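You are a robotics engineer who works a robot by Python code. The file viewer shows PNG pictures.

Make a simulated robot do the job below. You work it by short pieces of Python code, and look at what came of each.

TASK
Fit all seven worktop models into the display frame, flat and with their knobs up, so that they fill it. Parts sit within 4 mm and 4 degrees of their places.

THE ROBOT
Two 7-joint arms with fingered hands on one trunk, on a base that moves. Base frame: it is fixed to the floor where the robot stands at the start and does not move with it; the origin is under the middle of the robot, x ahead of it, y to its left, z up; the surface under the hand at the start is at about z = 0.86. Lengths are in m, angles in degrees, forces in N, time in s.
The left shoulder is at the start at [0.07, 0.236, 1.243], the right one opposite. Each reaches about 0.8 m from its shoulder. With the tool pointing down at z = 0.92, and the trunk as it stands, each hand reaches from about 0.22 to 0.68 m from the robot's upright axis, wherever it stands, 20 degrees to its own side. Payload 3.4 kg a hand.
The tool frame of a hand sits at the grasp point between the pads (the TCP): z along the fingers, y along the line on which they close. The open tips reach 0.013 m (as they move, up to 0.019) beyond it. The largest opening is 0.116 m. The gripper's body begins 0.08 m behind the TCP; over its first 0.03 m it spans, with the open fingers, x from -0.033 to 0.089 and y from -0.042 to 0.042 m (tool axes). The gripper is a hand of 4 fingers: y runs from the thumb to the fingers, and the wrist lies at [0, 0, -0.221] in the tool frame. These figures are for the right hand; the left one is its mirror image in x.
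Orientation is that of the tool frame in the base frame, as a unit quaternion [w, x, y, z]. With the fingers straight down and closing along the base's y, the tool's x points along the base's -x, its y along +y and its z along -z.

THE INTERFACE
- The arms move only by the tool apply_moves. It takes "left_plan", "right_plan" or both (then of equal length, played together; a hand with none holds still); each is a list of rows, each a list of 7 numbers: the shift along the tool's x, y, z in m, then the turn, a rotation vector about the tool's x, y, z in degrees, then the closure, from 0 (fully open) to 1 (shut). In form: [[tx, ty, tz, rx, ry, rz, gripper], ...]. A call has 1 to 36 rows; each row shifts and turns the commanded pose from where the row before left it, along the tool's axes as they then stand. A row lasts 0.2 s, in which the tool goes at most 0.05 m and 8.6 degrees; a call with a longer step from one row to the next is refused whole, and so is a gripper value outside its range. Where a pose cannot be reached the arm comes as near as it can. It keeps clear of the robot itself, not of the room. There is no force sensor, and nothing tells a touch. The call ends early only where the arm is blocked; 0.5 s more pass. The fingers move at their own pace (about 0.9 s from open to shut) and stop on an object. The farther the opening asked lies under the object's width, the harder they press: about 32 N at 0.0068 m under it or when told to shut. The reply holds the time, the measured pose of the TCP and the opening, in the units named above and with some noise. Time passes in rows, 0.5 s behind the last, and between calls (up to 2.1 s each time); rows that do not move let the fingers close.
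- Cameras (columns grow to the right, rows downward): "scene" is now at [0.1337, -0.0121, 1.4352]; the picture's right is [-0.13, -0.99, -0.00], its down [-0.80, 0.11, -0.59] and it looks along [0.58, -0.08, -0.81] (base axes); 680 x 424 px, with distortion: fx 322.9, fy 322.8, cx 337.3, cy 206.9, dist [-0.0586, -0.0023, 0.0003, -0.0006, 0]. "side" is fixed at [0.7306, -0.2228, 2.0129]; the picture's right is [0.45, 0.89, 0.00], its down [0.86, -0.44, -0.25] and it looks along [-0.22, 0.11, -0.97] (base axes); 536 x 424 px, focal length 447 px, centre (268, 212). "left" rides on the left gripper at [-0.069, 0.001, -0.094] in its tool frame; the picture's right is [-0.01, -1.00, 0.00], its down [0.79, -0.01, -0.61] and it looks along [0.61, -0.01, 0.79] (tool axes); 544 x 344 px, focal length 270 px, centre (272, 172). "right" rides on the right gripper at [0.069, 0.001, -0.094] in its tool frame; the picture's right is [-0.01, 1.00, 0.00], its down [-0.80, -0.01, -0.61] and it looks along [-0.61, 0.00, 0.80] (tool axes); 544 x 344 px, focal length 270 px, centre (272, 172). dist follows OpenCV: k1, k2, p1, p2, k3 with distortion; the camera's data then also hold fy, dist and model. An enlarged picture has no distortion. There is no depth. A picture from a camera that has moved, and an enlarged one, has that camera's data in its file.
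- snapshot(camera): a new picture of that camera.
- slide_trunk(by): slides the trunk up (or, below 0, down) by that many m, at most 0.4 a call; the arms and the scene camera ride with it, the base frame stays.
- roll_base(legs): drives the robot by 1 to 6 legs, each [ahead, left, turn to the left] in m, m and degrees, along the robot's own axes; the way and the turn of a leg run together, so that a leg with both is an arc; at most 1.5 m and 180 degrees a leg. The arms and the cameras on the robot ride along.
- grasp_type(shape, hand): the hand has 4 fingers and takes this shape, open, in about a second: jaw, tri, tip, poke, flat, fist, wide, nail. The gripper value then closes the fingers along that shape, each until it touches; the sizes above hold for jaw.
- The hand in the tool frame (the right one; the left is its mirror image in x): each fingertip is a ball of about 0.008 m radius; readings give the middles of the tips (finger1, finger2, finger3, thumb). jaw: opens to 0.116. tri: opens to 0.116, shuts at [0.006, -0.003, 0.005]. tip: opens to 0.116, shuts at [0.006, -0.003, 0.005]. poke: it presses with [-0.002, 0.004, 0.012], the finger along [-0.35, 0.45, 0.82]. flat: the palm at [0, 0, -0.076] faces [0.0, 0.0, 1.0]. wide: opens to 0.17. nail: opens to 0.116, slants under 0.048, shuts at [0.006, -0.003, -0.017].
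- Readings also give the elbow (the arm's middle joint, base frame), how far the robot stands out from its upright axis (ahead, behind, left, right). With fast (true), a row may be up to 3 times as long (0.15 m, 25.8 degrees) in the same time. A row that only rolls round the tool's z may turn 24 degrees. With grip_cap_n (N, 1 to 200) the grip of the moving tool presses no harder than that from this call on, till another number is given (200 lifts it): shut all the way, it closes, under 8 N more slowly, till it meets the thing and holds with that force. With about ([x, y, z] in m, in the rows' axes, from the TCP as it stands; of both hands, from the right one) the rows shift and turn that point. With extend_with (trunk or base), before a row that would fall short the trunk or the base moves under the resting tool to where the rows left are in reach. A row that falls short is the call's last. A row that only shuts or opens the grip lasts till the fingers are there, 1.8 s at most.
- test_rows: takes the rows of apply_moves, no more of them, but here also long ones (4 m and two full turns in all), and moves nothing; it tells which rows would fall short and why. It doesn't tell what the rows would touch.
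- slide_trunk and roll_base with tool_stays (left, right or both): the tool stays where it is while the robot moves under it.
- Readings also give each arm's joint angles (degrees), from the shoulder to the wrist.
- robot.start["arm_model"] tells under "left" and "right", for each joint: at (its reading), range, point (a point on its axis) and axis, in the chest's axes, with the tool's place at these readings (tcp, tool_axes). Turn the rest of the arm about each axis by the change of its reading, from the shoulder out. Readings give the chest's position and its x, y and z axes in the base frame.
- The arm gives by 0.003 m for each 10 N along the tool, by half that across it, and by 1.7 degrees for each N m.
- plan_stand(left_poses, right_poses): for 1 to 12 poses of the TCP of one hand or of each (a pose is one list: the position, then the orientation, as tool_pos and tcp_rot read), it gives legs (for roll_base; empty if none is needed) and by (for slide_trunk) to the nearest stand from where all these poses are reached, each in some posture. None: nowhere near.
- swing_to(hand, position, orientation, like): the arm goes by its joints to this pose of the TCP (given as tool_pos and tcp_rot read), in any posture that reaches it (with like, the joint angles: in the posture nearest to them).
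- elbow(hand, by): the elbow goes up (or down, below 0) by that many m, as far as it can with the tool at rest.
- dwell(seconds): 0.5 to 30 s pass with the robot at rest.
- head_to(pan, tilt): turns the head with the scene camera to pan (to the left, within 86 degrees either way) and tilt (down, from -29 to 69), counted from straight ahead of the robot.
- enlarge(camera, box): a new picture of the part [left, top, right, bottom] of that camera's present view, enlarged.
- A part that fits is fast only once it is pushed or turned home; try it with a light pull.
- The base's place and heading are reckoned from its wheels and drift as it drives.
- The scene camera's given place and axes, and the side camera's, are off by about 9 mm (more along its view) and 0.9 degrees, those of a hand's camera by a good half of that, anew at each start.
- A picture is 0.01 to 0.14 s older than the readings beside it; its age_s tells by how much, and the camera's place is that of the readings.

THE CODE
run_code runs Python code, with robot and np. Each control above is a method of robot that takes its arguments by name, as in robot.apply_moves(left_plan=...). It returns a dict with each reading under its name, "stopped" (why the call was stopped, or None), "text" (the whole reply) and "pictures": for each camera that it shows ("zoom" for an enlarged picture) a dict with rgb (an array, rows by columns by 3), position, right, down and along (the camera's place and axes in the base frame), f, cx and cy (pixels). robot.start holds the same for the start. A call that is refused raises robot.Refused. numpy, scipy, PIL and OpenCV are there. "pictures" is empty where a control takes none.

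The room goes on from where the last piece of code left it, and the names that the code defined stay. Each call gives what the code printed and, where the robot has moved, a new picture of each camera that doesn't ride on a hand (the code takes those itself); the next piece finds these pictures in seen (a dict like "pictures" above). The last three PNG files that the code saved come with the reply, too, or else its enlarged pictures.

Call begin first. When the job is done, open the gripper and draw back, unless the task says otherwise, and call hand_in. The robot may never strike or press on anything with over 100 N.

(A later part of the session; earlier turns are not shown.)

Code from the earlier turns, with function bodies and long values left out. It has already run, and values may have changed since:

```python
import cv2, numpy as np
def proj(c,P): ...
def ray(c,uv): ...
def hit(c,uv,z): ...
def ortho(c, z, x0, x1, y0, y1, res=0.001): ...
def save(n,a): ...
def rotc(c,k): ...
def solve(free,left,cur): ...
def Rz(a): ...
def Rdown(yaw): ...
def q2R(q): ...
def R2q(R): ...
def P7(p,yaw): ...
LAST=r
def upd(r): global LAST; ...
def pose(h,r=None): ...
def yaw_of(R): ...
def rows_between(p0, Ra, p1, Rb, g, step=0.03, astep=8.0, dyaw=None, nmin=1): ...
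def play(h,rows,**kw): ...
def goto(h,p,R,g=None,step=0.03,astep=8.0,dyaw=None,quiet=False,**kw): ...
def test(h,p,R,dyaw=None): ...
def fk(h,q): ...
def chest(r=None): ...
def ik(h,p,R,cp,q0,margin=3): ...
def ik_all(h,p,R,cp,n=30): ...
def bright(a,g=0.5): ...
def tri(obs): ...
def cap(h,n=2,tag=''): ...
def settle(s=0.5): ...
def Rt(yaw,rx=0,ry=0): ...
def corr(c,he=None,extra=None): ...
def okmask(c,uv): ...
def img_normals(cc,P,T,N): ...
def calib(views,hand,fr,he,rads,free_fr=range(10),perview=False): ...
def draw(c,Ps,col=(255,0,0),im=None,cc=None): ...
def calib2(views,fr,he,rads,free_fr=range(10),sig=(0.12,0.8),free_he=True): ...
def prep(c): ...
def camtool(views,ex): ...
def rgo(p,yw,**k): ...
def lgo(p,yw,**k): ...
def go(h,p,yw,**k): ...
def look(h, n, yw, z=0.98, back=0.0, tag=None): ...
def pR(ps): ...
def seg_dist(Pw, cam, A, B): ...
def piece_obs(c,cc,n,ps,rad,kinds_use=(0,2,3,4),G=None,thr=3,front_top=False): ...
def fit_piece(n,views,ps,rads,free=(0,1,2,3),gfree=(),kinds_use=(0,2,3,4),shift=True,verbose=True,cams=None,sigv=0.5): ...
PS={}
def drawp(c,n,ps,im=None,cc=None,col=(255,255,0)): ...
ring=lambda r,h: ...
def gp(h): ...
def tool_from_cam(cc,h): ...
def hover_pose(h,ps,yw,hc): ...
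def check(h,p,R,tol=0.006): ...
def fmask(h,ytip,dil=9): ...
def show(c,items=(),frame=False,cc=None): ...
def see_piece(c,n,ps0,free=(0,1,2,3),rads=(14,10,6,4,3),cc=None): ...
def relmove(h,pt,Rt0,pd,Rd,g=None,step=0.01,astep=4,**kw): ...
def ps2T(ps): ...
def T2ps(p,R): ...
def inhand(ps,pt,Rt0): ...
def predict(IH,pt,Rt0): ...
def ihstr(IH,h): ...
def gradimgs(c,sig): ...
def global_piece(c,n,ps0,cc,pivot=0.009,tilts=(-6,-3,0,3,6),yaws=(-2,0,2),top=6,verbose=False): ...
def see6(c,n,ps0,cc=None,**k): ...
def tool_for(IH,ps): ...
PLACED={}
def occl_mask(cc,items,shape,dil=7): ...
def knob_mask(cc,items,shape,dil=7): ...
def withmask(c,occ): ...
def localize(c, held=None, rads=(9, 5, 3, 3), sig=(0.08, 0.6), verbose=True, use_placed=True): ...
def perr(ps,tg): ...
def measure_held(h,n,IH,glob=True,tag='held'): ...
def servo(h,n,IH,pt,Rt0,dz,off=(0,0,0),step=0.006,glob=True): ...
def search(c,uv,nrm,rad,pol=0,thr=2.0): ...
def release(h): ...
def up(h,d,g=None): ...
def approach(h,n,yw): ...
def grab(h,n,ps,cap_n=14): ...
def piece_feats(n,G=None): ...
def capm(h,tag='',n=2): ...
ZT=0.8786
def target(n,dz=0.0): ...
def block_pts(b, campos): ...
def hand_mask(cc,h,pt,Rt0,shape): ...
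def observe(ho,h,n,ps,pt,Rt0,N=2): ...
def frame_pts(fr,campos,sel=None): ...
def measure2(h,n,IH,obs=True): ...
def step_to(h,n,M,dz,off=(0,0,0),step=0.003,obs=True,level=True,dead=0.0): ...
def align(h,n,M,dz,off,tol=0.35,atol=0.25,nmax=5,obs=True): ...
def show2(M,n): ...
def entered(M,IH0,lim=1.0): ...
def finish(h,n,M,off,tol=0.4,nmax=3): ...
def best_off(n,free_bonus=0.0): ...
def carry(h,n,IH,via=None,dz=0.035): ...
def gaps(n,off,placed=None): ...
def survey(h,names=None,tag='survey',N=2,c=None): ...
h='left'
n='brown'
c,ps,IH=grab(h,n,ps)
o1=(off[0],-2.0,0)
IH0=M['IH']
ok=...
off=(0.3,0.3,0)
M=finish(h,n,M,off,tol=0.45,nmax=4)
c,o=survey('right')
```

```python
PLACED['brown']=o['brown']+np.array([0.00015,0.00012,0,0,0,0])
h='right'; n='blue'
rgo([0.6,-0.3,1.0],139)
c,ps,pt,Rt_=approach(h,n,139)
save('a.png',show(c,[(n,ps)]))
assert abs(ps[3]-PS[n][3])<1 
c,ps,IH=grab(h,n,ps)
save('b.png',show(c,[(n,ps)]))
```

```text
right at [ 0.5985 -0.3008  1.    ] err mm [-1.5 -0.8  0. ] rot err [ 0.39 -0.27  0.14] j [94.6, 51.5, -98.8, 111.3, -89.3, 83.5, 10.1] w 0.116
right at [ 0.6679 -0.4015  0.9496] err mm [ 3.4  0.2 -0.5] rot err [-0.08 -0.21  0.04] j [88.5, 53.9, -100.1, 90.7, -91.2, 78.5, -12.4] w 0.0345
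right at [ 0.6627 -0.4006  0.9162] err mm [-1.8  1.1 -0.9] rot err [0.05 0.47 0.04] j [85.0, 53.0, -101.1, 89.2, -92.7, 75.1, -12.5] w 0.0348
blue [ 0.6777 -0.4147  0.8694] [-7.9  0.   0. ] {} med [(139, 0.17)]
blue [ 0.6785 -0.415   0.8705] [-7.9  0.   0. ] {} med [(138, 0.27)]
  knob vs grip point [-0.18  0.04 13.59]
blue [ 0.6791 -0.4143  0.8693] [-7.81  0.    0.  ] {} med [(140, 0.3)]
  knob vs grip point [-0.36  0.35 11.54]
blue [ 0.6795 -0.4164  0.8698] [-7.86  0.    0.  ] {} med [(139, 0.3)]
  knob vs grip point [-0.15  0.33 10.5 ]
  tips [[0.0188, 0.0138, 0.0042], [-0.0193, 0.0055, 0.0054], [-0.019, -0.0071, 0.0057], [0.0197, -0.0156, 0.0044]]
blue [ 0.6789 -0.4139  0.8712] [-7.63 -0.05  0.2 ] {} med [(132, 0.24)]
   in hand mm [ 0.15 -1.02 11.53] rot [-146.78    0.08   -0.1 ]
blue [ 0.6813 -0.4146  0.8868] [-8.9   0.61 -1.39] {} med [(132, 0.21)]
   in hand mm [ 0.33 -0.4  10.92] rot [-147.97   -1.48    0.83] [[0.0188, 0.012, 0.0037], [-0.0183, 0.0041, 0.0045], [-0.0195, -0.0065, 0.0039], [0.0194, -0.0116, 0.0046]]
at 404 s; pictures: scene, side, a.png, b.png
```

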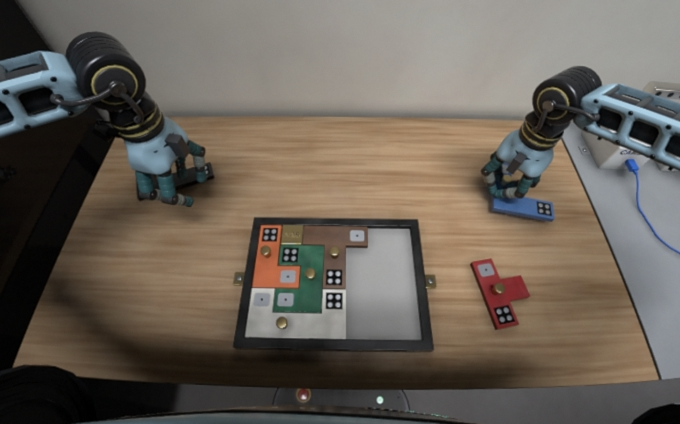

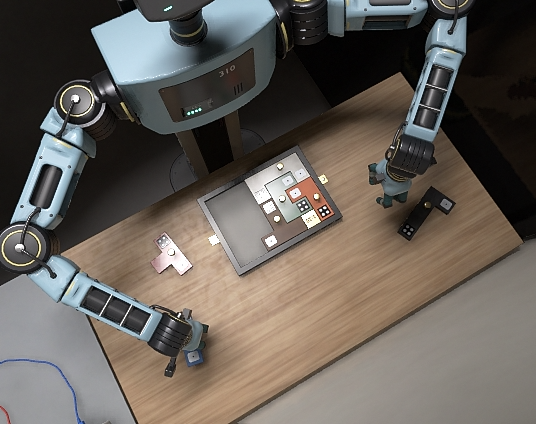

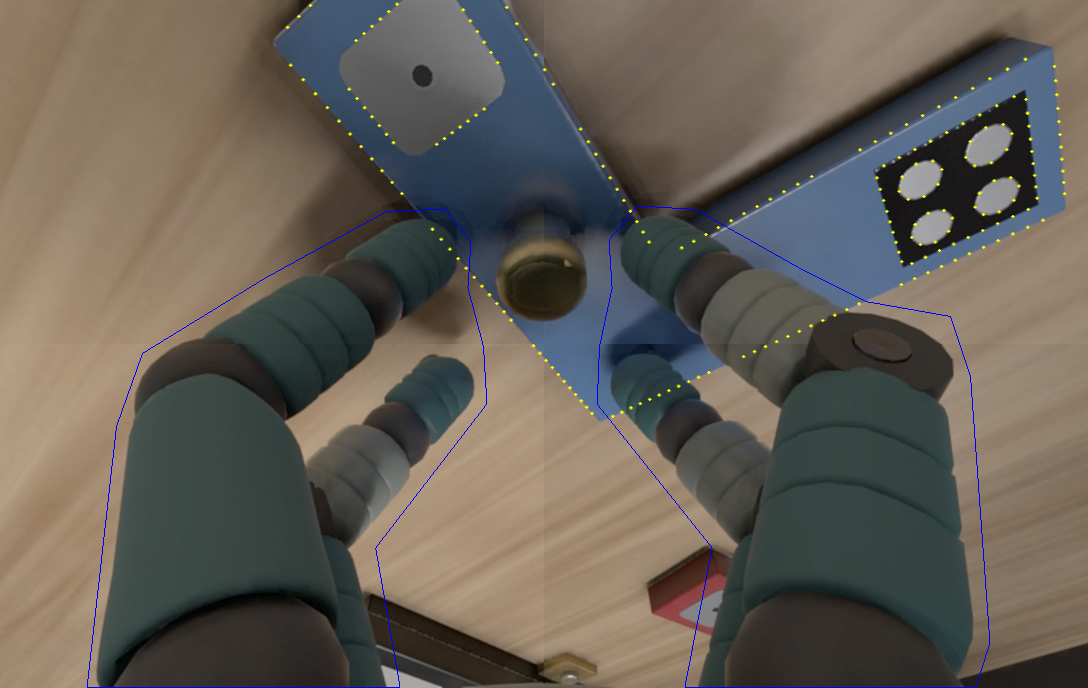

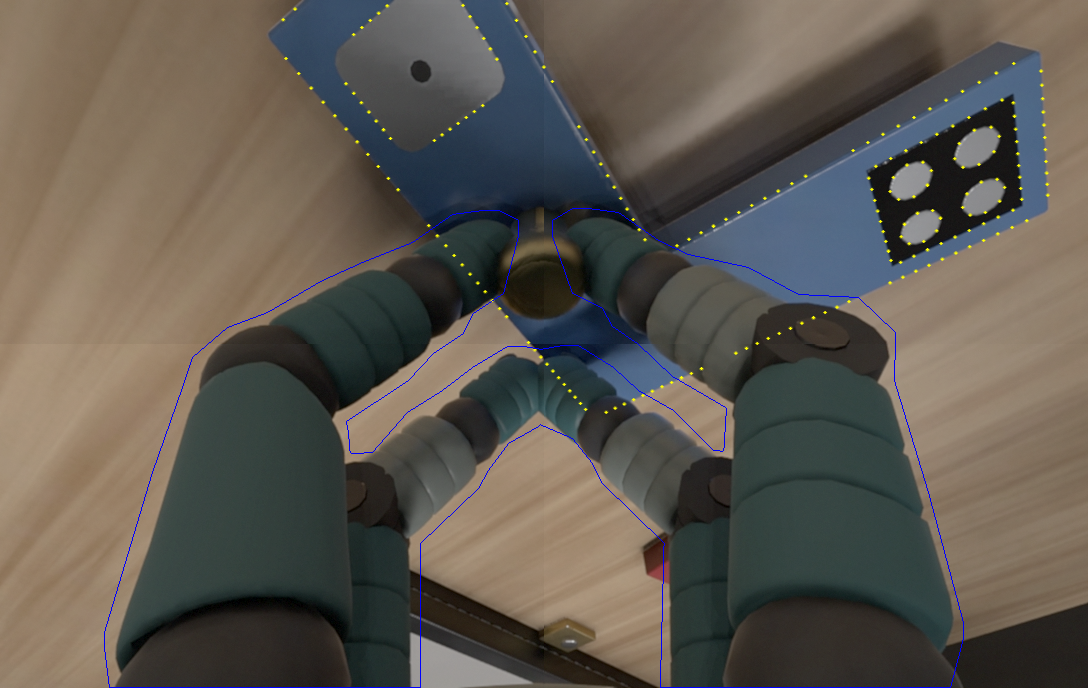

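```python
off=best_off(n)
carry(h,n,IH)
lgo([0.55,0.08,1.01],60,g=0.0); lgo([0.53,0.02,0.99],55,ry=8); settle()
M=measure2(h,n,IH)
o1=(2.0,off[1],off[2])
M=step_to(h,n,M,0.017,o1,step=0.005)
M=align(h,n,M,0.0142,o1,tol=0.5,atol=0.3)
IH0=M['IH']
M=step_to(h,n,M,0.0095,o1,step=0.002)
ok=entered(M,IH0)
if ok:
    M=step_to(h,n,M,0.004,o1,step=0.002); ok=entered(M,IH0)
show2(M,n)
```

```text
blue best off [-0.24  0.01  0.12] {'wall near': 1.02, 'white left': 0.97, '(red) far': 1.19, '(red) right': 1.06, 'brown left': 1.55, '(black) far': 1.02, '(black) right': 0.97, 'wall right': 1.19}
right at [ 0.6664 -0.4019  0.966 ] err mm [-0.3 -0.3  1. ] rot err [ 0.03 -0.25 -0.  ] j [90.2, 54.6, -99.5, 91.5, -90.1, 80.5, -12.5] w 0.007
right at [ 0.4157 -0.1198  0.9637] err mm [-1.9  0.1 -0.6] rot err [-0.21  0.26 -0.06] j [88.6, 17.9, -100.6, 127.1, -95.9, 82.4, 48.8] w 0.0075
right at [ 0.4171 -0.1197  0.9297] err mm [-0.5  0.2  0.4] rot err [-0.27  0.04 -0.06] j [85.6, 17.2, -105.1, 125.2, -101.5, 79.7, 48.7] w 0.0075
left at [0.5486 0.0818 1.012 ] err mm [-1.4  1.8  2. ] rot err [-0.31  0.08 -0.16] j [108.2, 57.7, -111.5, 124.1, -85.3, 79.5, 34.2] w 0.1151
left at [0.5319 0.0176 0.9878] err mm [ 1.9 -2.4 -2.2] rot err [ 0.52  0.28 -0.11] j [104.3, 49.1, -111.1, 121.8, -80.6, 72.4, 34.1] w 0.1152
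  own [ 0.03 -0.05 36.16  0.17 -2.33  2.06] JOINT [-0.06 -0.47 36.2   0.12 -2.23  1.91] [(131, 0.37), (72, 0.16)] 
      in hand mm [ 0.07 -0.97 10.36] rot [-147.83    1.28    0.14] ex [ 0.5 -0.8 -0.2] [0.4 0.4 0.7] trunk 1.2401
  own [ 3.35  1.4  17.16  0.13  0.12  0.31] JOINT [ 3.33  1.17 17.34  0.04  0.27  0.12] [(130, 0.33), (75, 0.14)] 
      in hand mm [ 0.1  -0.97 10.31] rot [-147.93    1.28    0.2 ] ex [0.1 0.1 0.2] [0.4 0.5 0.7] trunk 1.2401
  own [ 1.65 -0.69 14.96  0.07 -0.21  0.29] JOINT [ 1.69 -0.85 15.16 -0.02 -0.09  0.1 ] [(131, 0.33), (75, 0.16)] 
      in hand mm [ 0.11 -0.98 10.33] rot [-147.98    1.27    0.17] ex [-0.3  0.9  0.4] [0.4 0.5 0.8] trunk 1.2401
  own [ 2.04  0.2  12.83  0.55 -0.07 -0.07] JOINT [ 2.06 -0.07 13.13  0.43  0.1  -0.31] [(128, 0.33), (77, 0.18)] 
      in hand mm [ 0.12 -0.98 10.3 ] rot [-148.03    1.2     0.17] ex [ 0.5 -0.2  1. ] [0.4 0.4 0.8] trunk 1.2401
  own [ 1.79  0.52 14.66  0.06 -0.06  0.42] JOINT [ 1.87  0.35 14.95 -0.05  0.12  0.19] [(128, 0.36), (74, 0.13)] 
      in hand mm [ 0.14 -1.   10.25] rot [-148.02    1.17    0.15] ex [ 0.2 -0.1  0.7] [0.4 0.4 0.8] trunk 1.2401
  own [ 2.51 -0.27  8.73  0.02 -0.18  0.05] JOINT [ 2.6  -0.45  9.   -0.08 -0.02 -0.15] [(130, 0.34), (73, 0.14)] 
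      in hand mm [ 0.13 -1.02 10.3 ] rot [-148.07    1.14    0.14] ex [-0.1  0.2  0.6] [0.4 0.4 0.8] trunk 1.2401
  in-hand change deg 0.07 mm [-0.01 -0.01  0.04]
  own [ 1.78  1.24  3.83  0.33 -0.04  0.37] JOINT [1.82 0.81 4.11 0.25 0.01 0.08] [(132, 0.35), (78, 0.16)] 
      in hand mm [ 0.1  -1.   10.38] rot [-148.18    1.2     0.16] ex [0.1 0.8 0.4] [0.4 0.4 0.8] trunk 1.2401
  in-hand change deg 0.17 mm [-0.04  0.01  0.13]
at 425 s; pictures: scene, side, a.png, b.png
```

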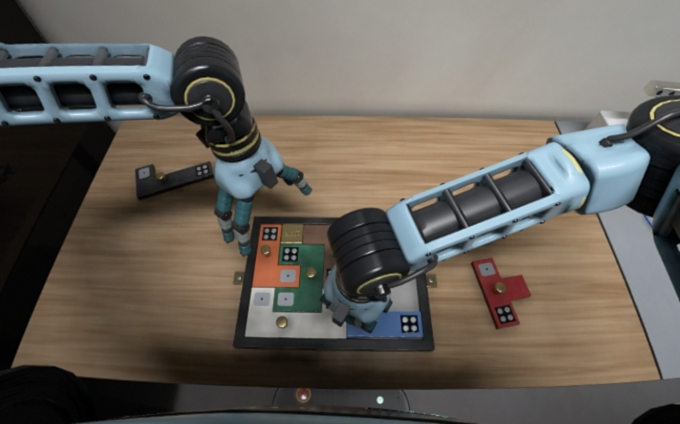

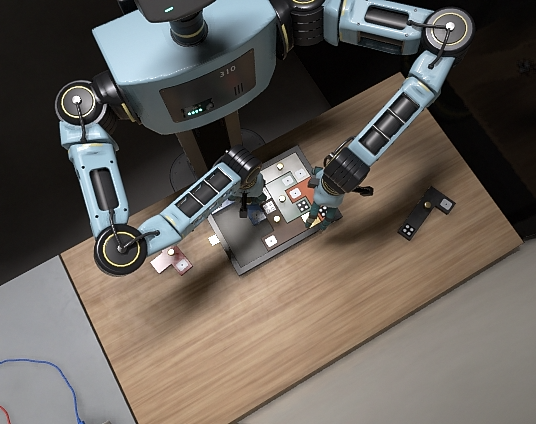

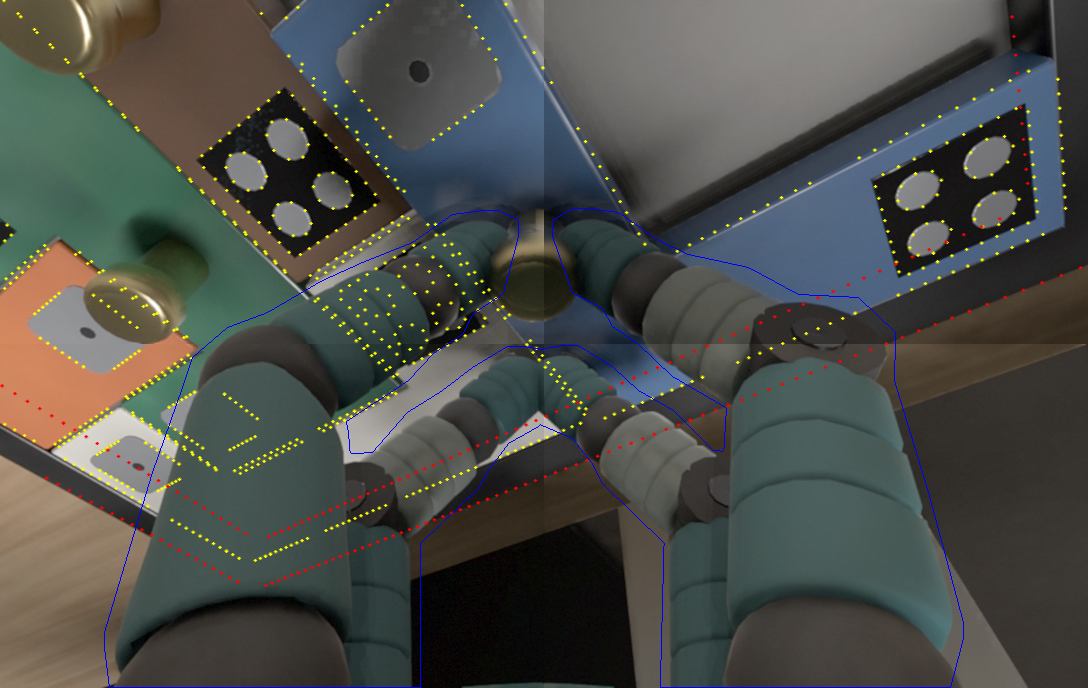

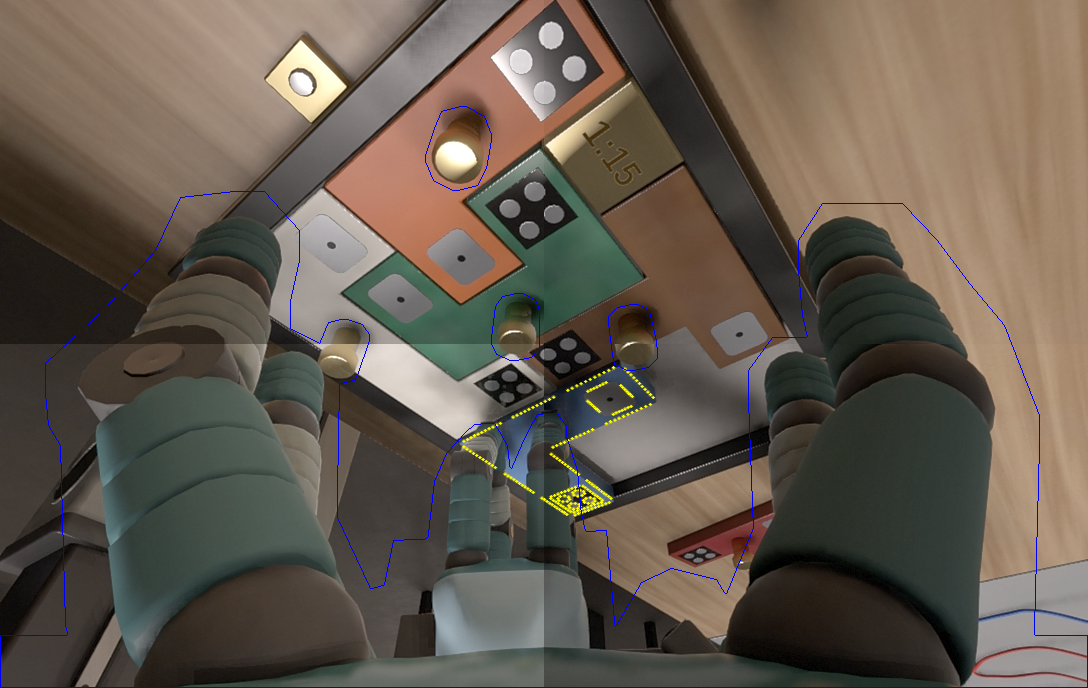

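```python
off=(-0.6,0.4,0.05)
M=step_to(h,n,M,0.002,off,step=0.001)
M=finish(h,n,M,off,tol=0.45,nmax=4)
assert perr(M['ps'],target(n))[2]<2.0
release(h)
PLACED[n]=np.r_[M['ps'][:2],ZT,M['ps'][3],0,0]
lgo([0.58,0.17,1.0],71)
up(h,0.045)
rgo([0.48,-0.10,1.01],182,g=0.0,ry=20); settle()
c,o=survey('right')
save('a.png',show(c,list(o.items()),frame=True))
```

```text
own [-0.63  0.15  2.52  0.12 -0.3  -0.07] JOINT [-0.54 -0.04  2.81  0.06 -0.2  -0.22] [(131, 0.4), (79, 0.17)] 
      in hand mm [ 0.2  -0.86 10.21] rot [-147.96    1.35    0.48] ex [ 0.7  0.  -0.4] [0.4 0.5 0.8] trunk 1.2401
  own [-0.6   0.77  0.08  0.06 -0.36 -0.1 ] JOINT [-0.63  0.33  0.34 -0.02 -0.23 -0.26] [(132, 0.27), (75, 0.16)] 
      in hand mm [ 0.21 -0.78 10.31] rot [-148.      1.33    0.61] ex [-0.5 -1.1  0.4] [0.4 0.4 0.8] trunk 1.2401
open 0.0339 [[0.0192, 0.0253, 0.0039], [-0.0192, 0.0252, 0.004], [-0.019, -0.0237, 0.0041], [0.0181, -0.0233, 0.005]]
left at [0.5793 0.1694 0.9988] err mm [-0.7 -0.6 -1.2] rot err [-0.37 -0.27  0.04] j [107.3, 69.3, -113.5, 116.8, -88.0, 80.3, 27.5] w 0.1152
right at [ 0.4153 -0.1197  0.9374] err mm [-0.5  0.6 -0.6] rot err [-0.03 -0.11 -0.  ] j [85.8, 18.8, -104.4, 128.3, -103.9, 79.4, 50.5] w 0.0334
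right at [ 0.483  -0.0986  1.0111] err mm [3.  1.4 1.1] rot err [0.33 0.42 0.04] j [99.0, 13.8, -100.5, 127.8, -106.7, 85.2, 23.3] w 0.1152
  loc [-0.06  0.11 -0.02 -0.38  0.15 -0.43] {'frame': [18, 0, 0, 52, 0, 21, 25, 19]} med 0.13 sd [0.31 0.33 0.09]
   white [31  0 20] med 0.17 vs place [-0.46 -0.03  0.  ]  free z: [-0.43 -0.04  0.07  0.  ]
   green [36 28 32] med 0.18 vs place [-0.43 -0.12 -0.51]  free z: [-0.48  0.06 -0.45 -0.5 ]
   orange [36 28 32] med 0.23 vs place [-0.52  0.26  0.44]  free z: [-0.49  0.53 -0.52  0.44]
   brown [22 28 27] med 0.32 vs place [-0.28  0.44 -0.41]  free z: [-0.28  0.44 -0.1  -0.4 ]
   blue [18 28 16] med 0.21 vs place [-0.63  0.63  0.01]  free z: [-0.68  0.61 -0.11  0.02]
at 442 s; pictures: scene, side, a.png
```

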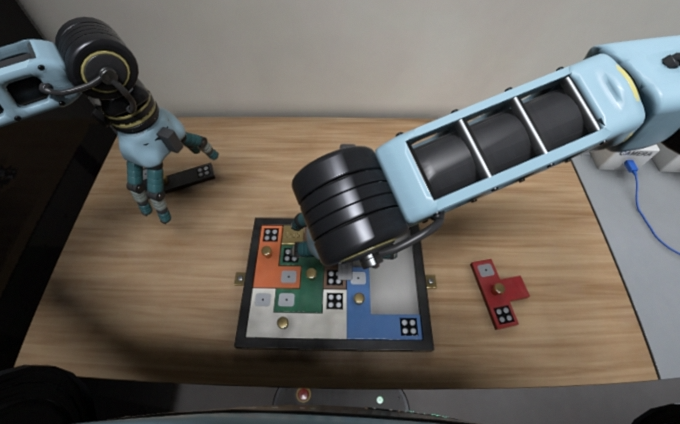

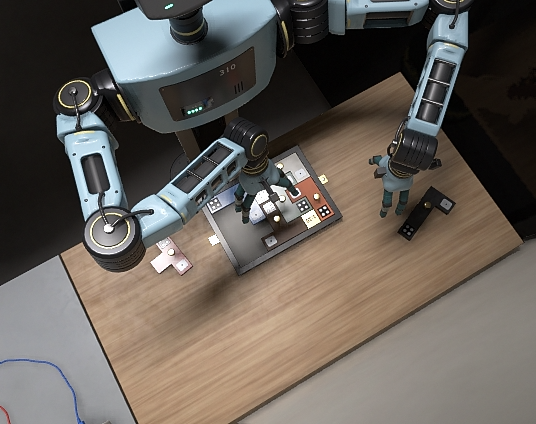

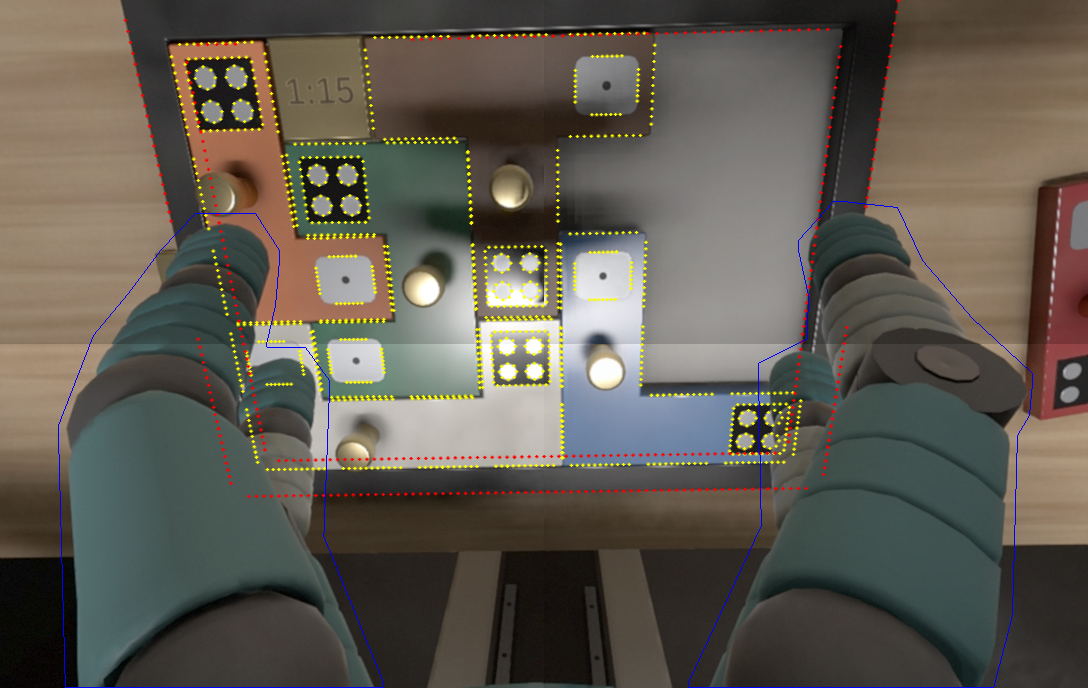

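```python
PLACED['blue']=o['blue']+np.array([0.0001,0.0001,0,0,0,0]); PLACED['white']=(PLACED['white']+o['white'])/2
h='right'; n='red'
rgo([0.54,-0.30,0.97],60)
c,ps,pt,Rt_=approach(h,n,13)
save('a.png',show(c,[(n,ps)]))
assert abs(ps[3]-PS[n][3])<1 
c,ps,IH=grab(h,n,ps)
save('b.png',show(c,[(n,ps)]))
```

```text
right at [ 0.5389 -0.3032  0.9696] err mm [-1.1 -3.2 -0.4] rot err [-0.06  0.1   0.1 ] j [88.9, 57.9, -99.8, 124.4, -96.6, 81.4, 96.6] w 0.1152
right at [ 0.4818 -0.3591  0.9491] err mm [-0.5  1.6 -1. ] rot err [-0.3  -0.38 -0.03] j [83.3, 76.2, -100.6, 137.4, -104.3, 79.7, 139.5] w 0.0333
right at [ 0.4823 -0.3606  0.9171] err mm [0.  0.1 0. ] rot err [ 0.2   0.25 -0.03] j [79.3, 74.6, -102.7, 134.2, -108.3, 75.6, 139.1] w 0.0343
red [ 0.4637 -0.364   0.8703] [12.95  0.    0.  ] {} med [(115, 0.26)]
red [ 0.463  -0.3631  0.8695] [13.02  0.    0.  ] {} med [(99, 0.31)]
  knob vs grip point [-0.87  0.01 14.  ]
red [ 0.4643 -0.3639  0.87  ] [13.06  0.    0.  ] {} med [(96, 0.37)]
  knob vs grip point [ 0.65  0.6  11.07]
red [ 0.4644 -0.3639  0.87  ] [13.07  0.    0.  ] {} med [(95, 0.33)]
  knob vs grip point [ 0.68  0.59 11.04]
red [ 0.4638 -0.3638  0.8706] [13.06  0.    0.  ] {} med [(99, 0.32)]
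  knob vs grip point [-0.76 -0.35 11.04]
red [ 0.4633 -0.3641  0.8703] [13.04  0.    0.  ] {} med [(99, 0.36)]
  knob vs grip point [-0.45  0.04 10.94]
  tips [[0.0194, 0.0108, 0.0047], [-0.0192, 0.0045, 0.0036], [-0.0194, -0.006, 0.0038], [0.0186, -0.0136, 0.0036]]
red [ 0.4638 -0.3656  0.8708] [12.75  0.64  0.25] {} med [(75, 0.33)]
   in hand mm [ 0.24 -2.19 10.34] rot [0.14 0.61 0.42]
red [ 0.464  -0.3641  0.8858] [12.68 -0.81  0.33] {} med [(76, 0.24)]
   in hand mm [ 0.26 -2.29 11.11] rot [ 0.12 -0.8   0.95] [[0.0189, 0.0098, 0.0041], [-0.0192, 0.0045, 0.0036], [-0.0194, -0.006, 0.0038], [0.0186, -0.0136, 0.0036]]
at 460 s; pictures: scene, side, a.png, b.png
```

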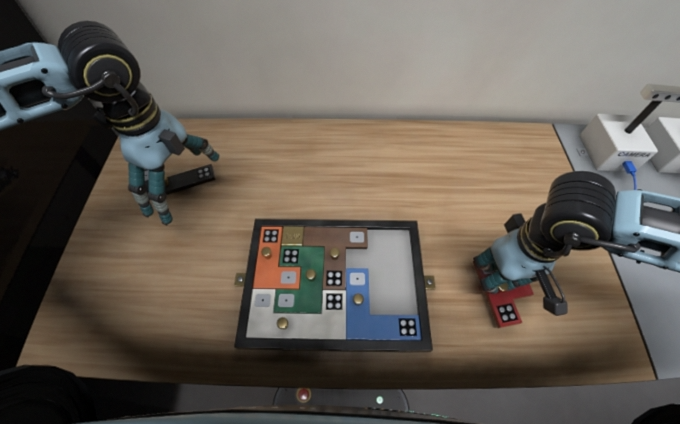

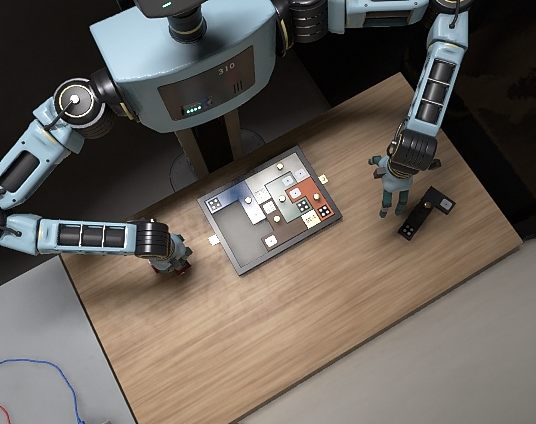

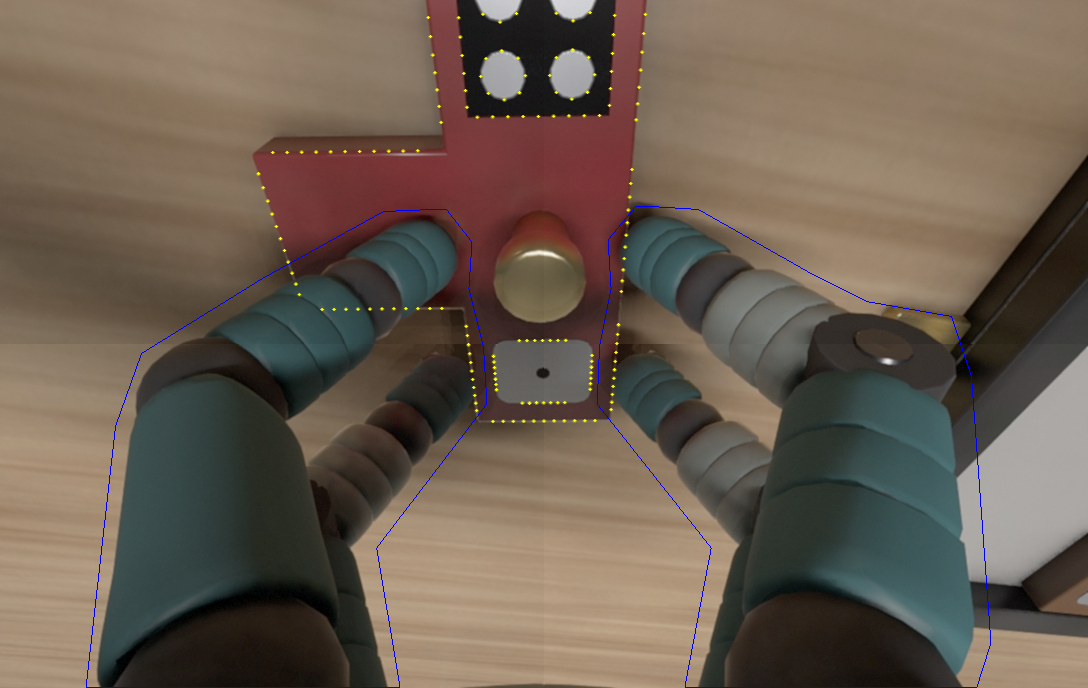

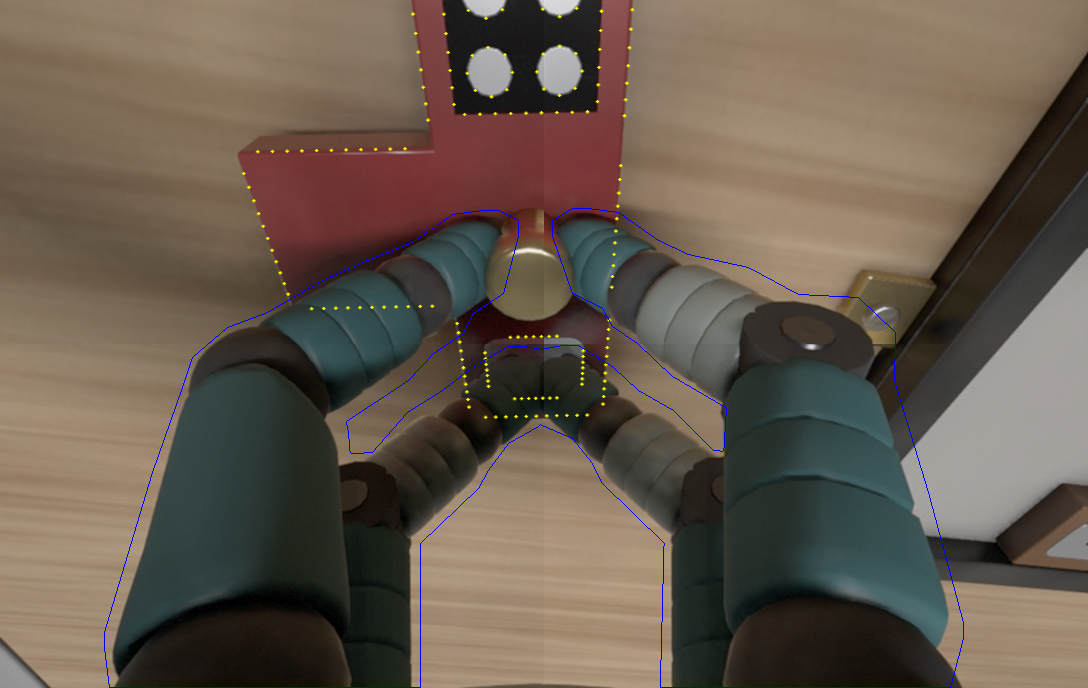

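```python
off=best_off(n)
carry(h,n,IH,via=([0.54,-0.28],0.5))
lgo([0.53,0.03,1.0],85); lgo([0.51,-0.01,0.99],95,ry=5); settle()
M=measure2(h,n,IH)
o1=(off[0],-2.5,off[2])
M=step_to(h,n,M,0.017,o1,step=0.005)
M=align(h,n,M,0.0142,o1,tol=0.5,atol=0.35)
IH0=M['IH']
M=step_to(h,n,M,0.0095,o1,step=0.002)
ok=entered(M,IH0)
if ok:
    M=step_to(h,n,M,0.004,o1,step=0.002); ok=entered(M,IH0)
show2(M,n)
```

```text
red best off [-0.22  0.14  0.07] {'blue near': 1.24, 'brown far': 0.67, 'brown left': 0.87, '(black) near': 0.75, '(black) right': 1.06, 'blue left': 1.63, 'wall far': 1.5}
right at [ 0.4813 -0.3579  0.963 ] err mm [-1.4  1.1 -2. ] rot err [0. 0. 0.] j [84.6, 76.8, -99.0, 138.3, -102.0, 81.1, 139.7] w 0.0076
right at [ 0.5408 -0.2809  0.9661] err mm [ 0.8 -0.9  1.1] rot err [-0.24  0.3  -0.15] j [88.2, 53.2, -99.9, 122.9, -96.8, 80.9, 62.7] w 0.0076
right at [ 0.4973 -0.1681  0.9654] err mm [0.3 0.4 0.8] rot err [0.36 0.11 0.2 ] j [89.1, 30.7, -99.2, 121.4, -94.9, 82.6, -1.8] w 0.0076
right at [ 0.4983 -0.1682  0.9301] err mm [1.3 0.3 0.5] rot err [-0.32 -0.25  0.09] j [85.1, 29.4, -103.5, 119.2, -101.1, 79.4, -1.4] w 0.0076
left at [0.5311 0.0275 1.0001] err mm [ 1.1 -2.5  0.1] rot err [ 0.4  -0.1  -0.11] j [105.4, 48.1, -110.0, 125.6, -86.7, 77.7, 70.6] w 0.1152
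left at [ 0.5091 -0.0104  0.9909] err mm [-0.9 -0.4  0.9] rot err [-0.12  0.14  0.27] j [102.6, 45.8, -108.8, 128.9, -88.9, 71.9, 86.9] w 0.1152
  own [ 0.63 -1.31 36.83 -0.08 -0.73 -0.03] JOINT [ 0.65 -1.2  36.85 -0.1  -1.    0.53] [(72, 0.32), (143, 0.21)] 
      in hand mm [ 0.75 -2.31 10.3 ] rot [-0.11 -0.08 -0.08] ex [-0.3 -0.7  0.2] [0.8 0.3 0.3] trunk 1.2436
  own [-0.54 -3.54 17.13 -0.13  0.28 -0.46] JOINT [-0.48 -3.46 17.18 -0.11  0.08 -0.23] [(72, 0.35), (140, 0.2)] 
      in hand mm [ 0.78 -2.28 10.41] rot [-0.12 -0.23  0.12] ex [-0.7 -0.8  1. ] [0.8 0.3 0.3] trunk 1.2436
  own [-0.49 -2.27 15.04 -0.13  0.1  -0.43] JOINT [-0.46 -2.24 14.99 -0.1  -0.02 -0.01] [(74, 0.36), (140, 0.25)] 
      in hand mm [ 0.76 -2.29 10.39] rot [-0.11 -0.19  0.05] ex [-0.2 -0.7  0.1] [0.8 0.3 0.3] trunk 1.2436
  own [ 0.41 -2.81  9.24  0.41  0.15  0.12] JOINT [ 0.5  -2.79  9.15  0.44  0.04  0.26] [(70, 0.3), (139, 0.28)] 
      in hand mm [ 0.77 -2.29 10.27] rot [-0.09 -0.37 -0.07] ex [-0.3 -0.5 -0.4] [0.7 0.3 0.3] trunk 1.2436
  in-hand change deg 0.21 mm [ 0.01  0.   -0.12]
  own [-0.3  -2.21  3.93 -0.13 -0.31 -0.4 ] JOINT [-0.26 -2.2   3.72 -0.1  -0.33 -0.  ] [(70, 0.32), (136, 0.18)] 
      in hand mm [ 0.81 -2.28 10.16] rot [-0.14 -0.05 -0.01] ex [-0.1  1.4  0.6] [0.8 0.3 0.3] trunk 1.2436
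  in-hand change deg 0.15 mm [ 0.05  0.02 -0.23]
at 481 s; pictures: scene, side, a.png, b.png
```

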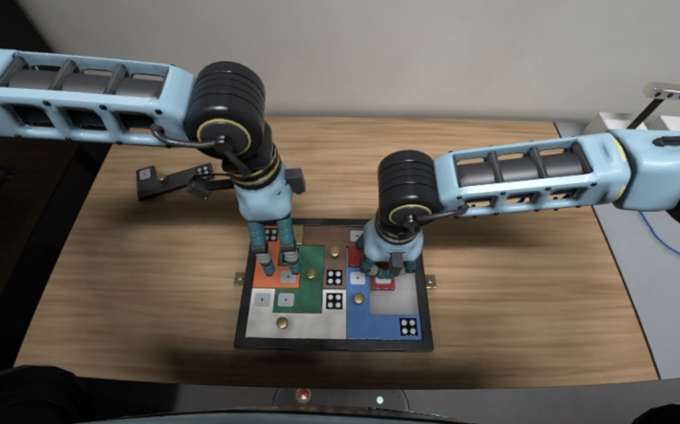

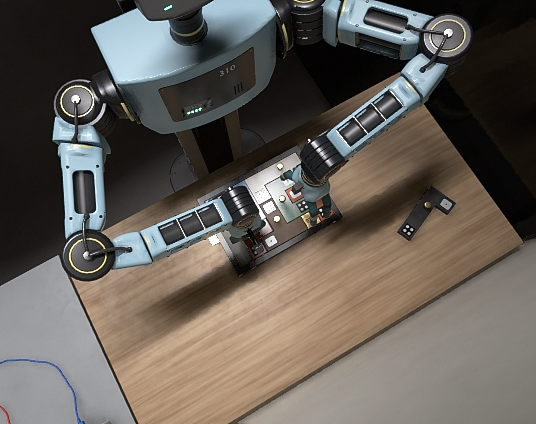

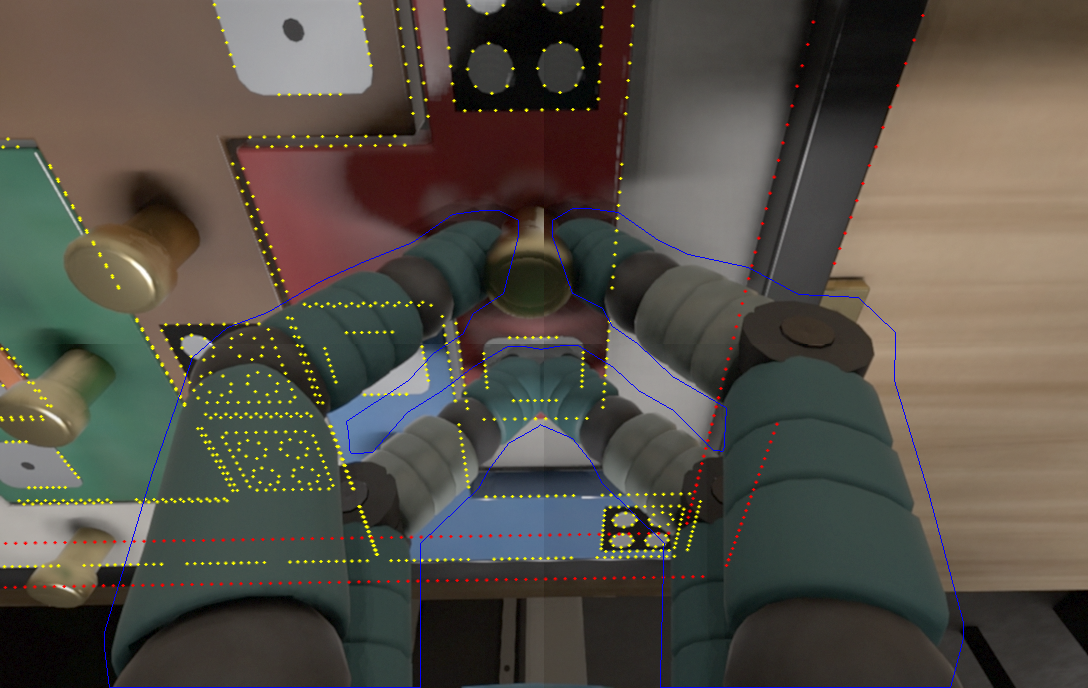

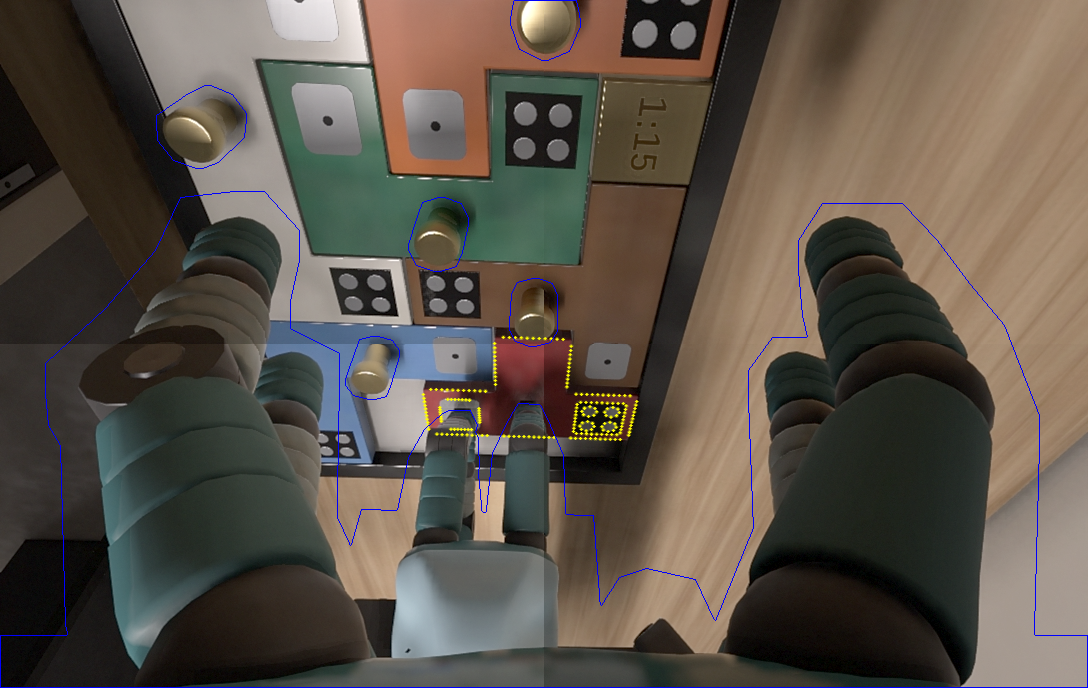

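```python
off=(0.25,0.8,0.0)
M=step_to(h,n,M,0.002,off,step=0.001)
M=finish(h,n,M,off,tol=0.4,nmax=4)
assert perr(M['ps'],target(n))[2]<2.0
release(h)
PLACED[n]=np.r_[M['ps'][:2],ZT,M['ps'][3],0,0]
lgo([0.58,0.17,1.0],71)
up(h,0.045)
rgo([0.48,-0.13,1.02],182,g=0.0,ry=20); settle()
c,o=survey('right')
save('a.png',show(c,list(o.items()),frame=True))
```

```text
own [-1.07  0.95  2.08 -0.11  0.43 -0.49] JOINT [-1.05  0.97  2.02 -0.08  0.2   0.12] [(66, 0.32), (135, 0.23)] 
      in hand mm [ 0.82 -2.27 10.19] rot [-0.14 -0.14  0.05] ex [-1.1  0.2  0.3] [0.7 0.3 0.3] trunk 1.2436
  own [ 0.21  1.15  0.97 -0.22  1.04 -0.32] JOINT [ 0.31  1.21  0.88 -0.2   0.8   0.  ] [(66, 0.31), (134, 0.26)] 
      in hand mm [ 0.89 -2.26  9.98] rot [-0.24 -0.77  0.17] ex [ 0.3 -0.7  0.8] [0.8 0.3 0.3] trunk 1.2436
  own [ 0.52  0.46  1.28  0.08 -0.81 -0.62] JOINT [ 0.67  0.5   1.13  0.11 -0.88 -0.23] [(69, 0.39), (132, 0.16)] 
      in hand mm [ 0.85 -2.25 10.11] rot [-0.3  -0.04  0.07] ex [-0.7 -0.4  0.7] [0.8 0.3 0.3] trunk 1.2436
  own [ 0.46  0.16  1.05  0.16  0.15 -0.36] JOINT [ 0.64  0.14  0.93  0.22  0.11 -0.  ] [(69, 0.28), (135, 0.21)] 
      in hand mm [ 0.83 -2.29 10.22] rot [-0.19 -0.13  0.03] ex [-1.2 -0.5  0.3] [0.8 0.3 0.3] trunk 1.2436
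  own [-0.55  1.02  0.76 -0.3   1.25 -0.55] JOINT [-0.38  1.18  0.86 -0.26  0.92 -0.04] [(66, 0.37), (133, 0.29)] 
      in hand mm [ 0.89 -2.26 10.08] rot [-0.15 -0.94  0.25] ex [ 0.6 -0.3  0.7] [0.7 0.3 0.3] trunk 1.2436
open 0.0338 [[0.0189, 0.0238, 0.0039], [-0.0191, 0.0237, 0.0034], [-0.0194, -0.0237, 0.0037], [0.0175, -0.0252, 0.0036]]
left at [0.58   0.1692 1.0001] err mm [ 0.  -0.8  0.1] rot err [-0.41 -0.01  0.04] j [103.3, 69.2, -109.9, 116.3, -89.0, 80.9, 27.5] w 0.1152
right at [ 0.4961 -0.1672  0.9383] err mm [ 0.8 -0.8 -1.1] rot err [0. 0. 0.] j [85.7, 30.4, -101.6, 120.8, -100.2, 80.1, -1.1] w 0.0339
right at [ 0.4819 -0.1261  1.0195] err mm [ 1.9  3.9 -0.5] rot err [0.07 0.3  0.22] j [95.1, 20.5, -96.3, 133.2, -108.2, 90.3, 20.9] w 0.1157
  loc [-0.03 -0.01 -0.04 -0.05 -0.27  0.63] {'frame': [8, 0, 0, 57, 0, 21, 36, 25]} med 0.12 sd [0.34 0.31 0.11]
   white [34  0 26] med 0.28 vs place [-0.68 -0.02  0.01]  free z: [-1.96  0.41 -3.19  0.15]
   green [35 13 32] med 0.18 vs place [-0.36 -0.15 -0.52]  free z: [-0.38  0.11 -0.56 -0.5 ]
   orange [36 20 32] med 0.25 vs place [-0.41  0.21  0.39]  free z: [-0.36  0.65 -0.7   0.36]
   brown [34 26 32] med 0.25 vs place [ 0.18  0.34 -0.19]  free z: [ 0.18  0.35 -0.15 -0.19]
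   blue [36 24 32] med 0.23 vs place [-0.58  0.66 -0.06]  free z: [-0.62  0.65 -0.07 -0.05]
   red [36 28 32] med 0.1 vs place [ 0.12  0.48 -0.31]  free z: [ 0.18  0.41 -0.52 -0.32]
at 498 s; pictures: scene, side, a.png
```

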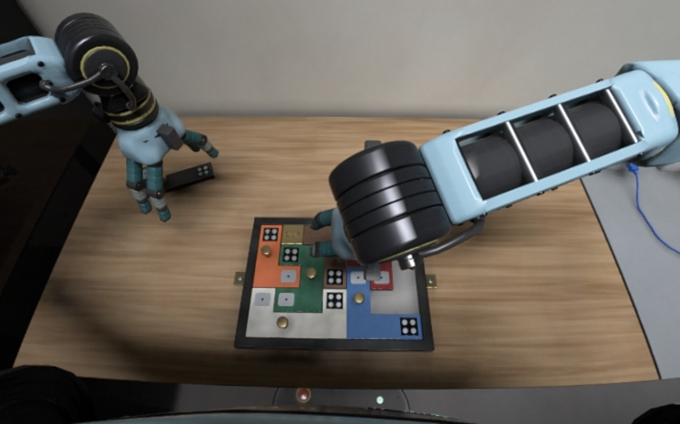

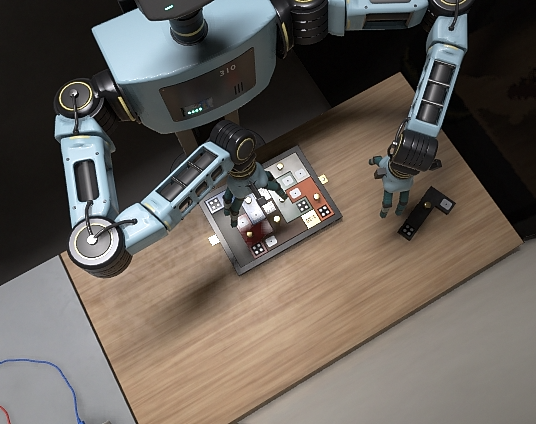

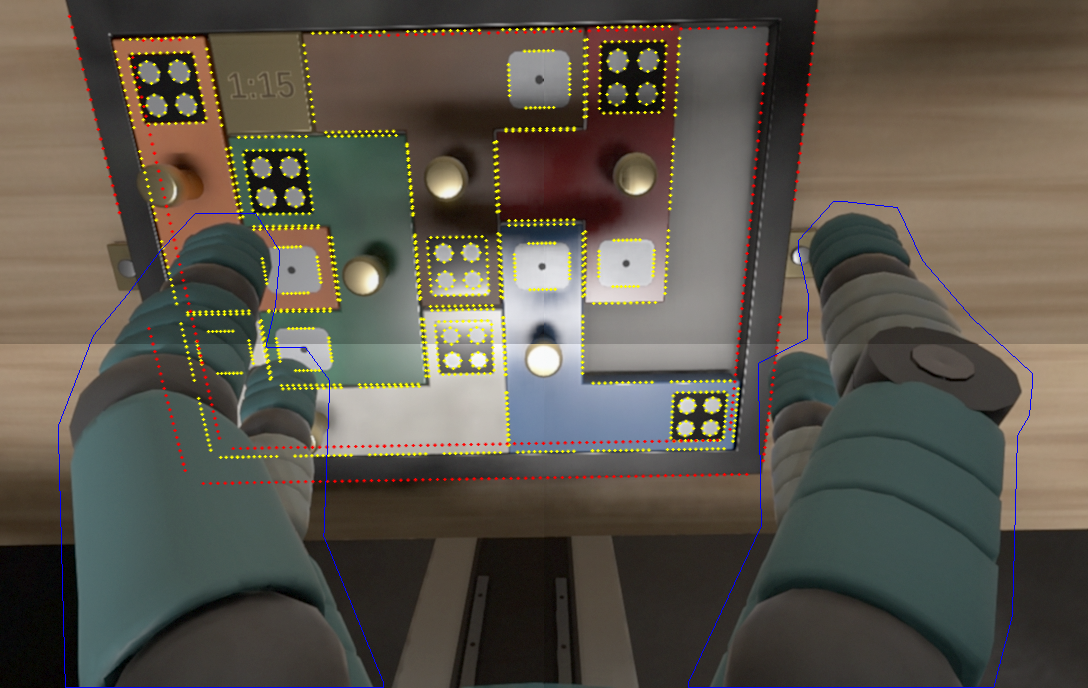

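```python
for k in ('brown','blue','red'): PLACED[k]=o[k]
rgo([0.52,-0.42,1.0],95)
h='left'; n='black'
off=best_off(n)
c,ps,pt,Rt_=approach(h,n,44.7)
save('a.png',show(c,[(n,ps)])); print(LAST['stands out'])
assert abs(ps[3]-PS[n][3])<1 
c,ps,IH=grab(h,n,ps)
save('b.png',show(c,[(n,ps)]))
```

```text
right at [ 0.5182 -0.4238  1.0015] err mm [-1.8 -3.8  1.5] rot err [-0.16 -0.01 -0.38] j [88.6, 83.4, -93.0, 129.4, -93.2, 86.7, 41.1] w 0.1157
black best off [-0.28  0.14 -0.1 ] {'wall right': 1.26, 'red left': 1.2, 'blue near': 1.36, 'red far': 1.25, 'blue left': 1.43, 'wall far': 1.54}
left at [0.6426 0.27   0.9484] err mm [-0.5  1.1 -1.7] rot err [ 0.21  0.09 -0.14] j [96.0, 66.8, -110.8, 91.2, -88.1, 74.7, -21.4] w 0.0356
left at [0.6444 0.2711 0.9176] err mm [1.3 2.2 0.5] rot err [ 0.15 -0.06 -0.03] j [92.2, 65.3, -111.6, 89.1, -89.1, 70.3, -21.5] w 0.0348
black [0.6579 0.2807 0.8695] [24.8  0.   0. ] {} med [(61, 0.15)]
black [0.6564 0.2815 0.8701] [24.84  0.    0.  ] {} med [(38, 0.08)]
  knob vs grip point [-0.14  0.82 14.34]
black [0.6568 0.2817 0.8701] [24.82  0.    0.  ] {} med [(37, 0.14)]
  knob vs grip point [-0.08  0.52 11.15]
[0.56, 0.263, 0.534, 0.57]
  tips [[-0.0191, 0.0133, 0.0037], [0.0185, 0.0051, 0.0039], [0.0192, -0.0063, 0.0032], [-0.019, -0.0119, 0.0039]]
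black [0.6571 0.2826 0.8687] [24.78 -0.16  0.08] {} med [(64, 0.15)]
   in hand mm [ 0.36 -0.   10.68] rot [-19.88  -0.16   0.39]
black [0.6579 0.2811 0.8883] [24.82 -1.03  0.97] {} med [(63, 0.08)]
   in hand mm [ 0.34  0.46 10.3 ] rot [-19.96  -0.19   1.44] [[-0.019, 0.0115, 0.0031], [0.0192, 0.0053, 0.003], [0.0191, -0.0053, 0.0022], [-0.0186, -0.0114, 0.0031]]
at 511 s; pictures: scene, side, a.png, b.png
```

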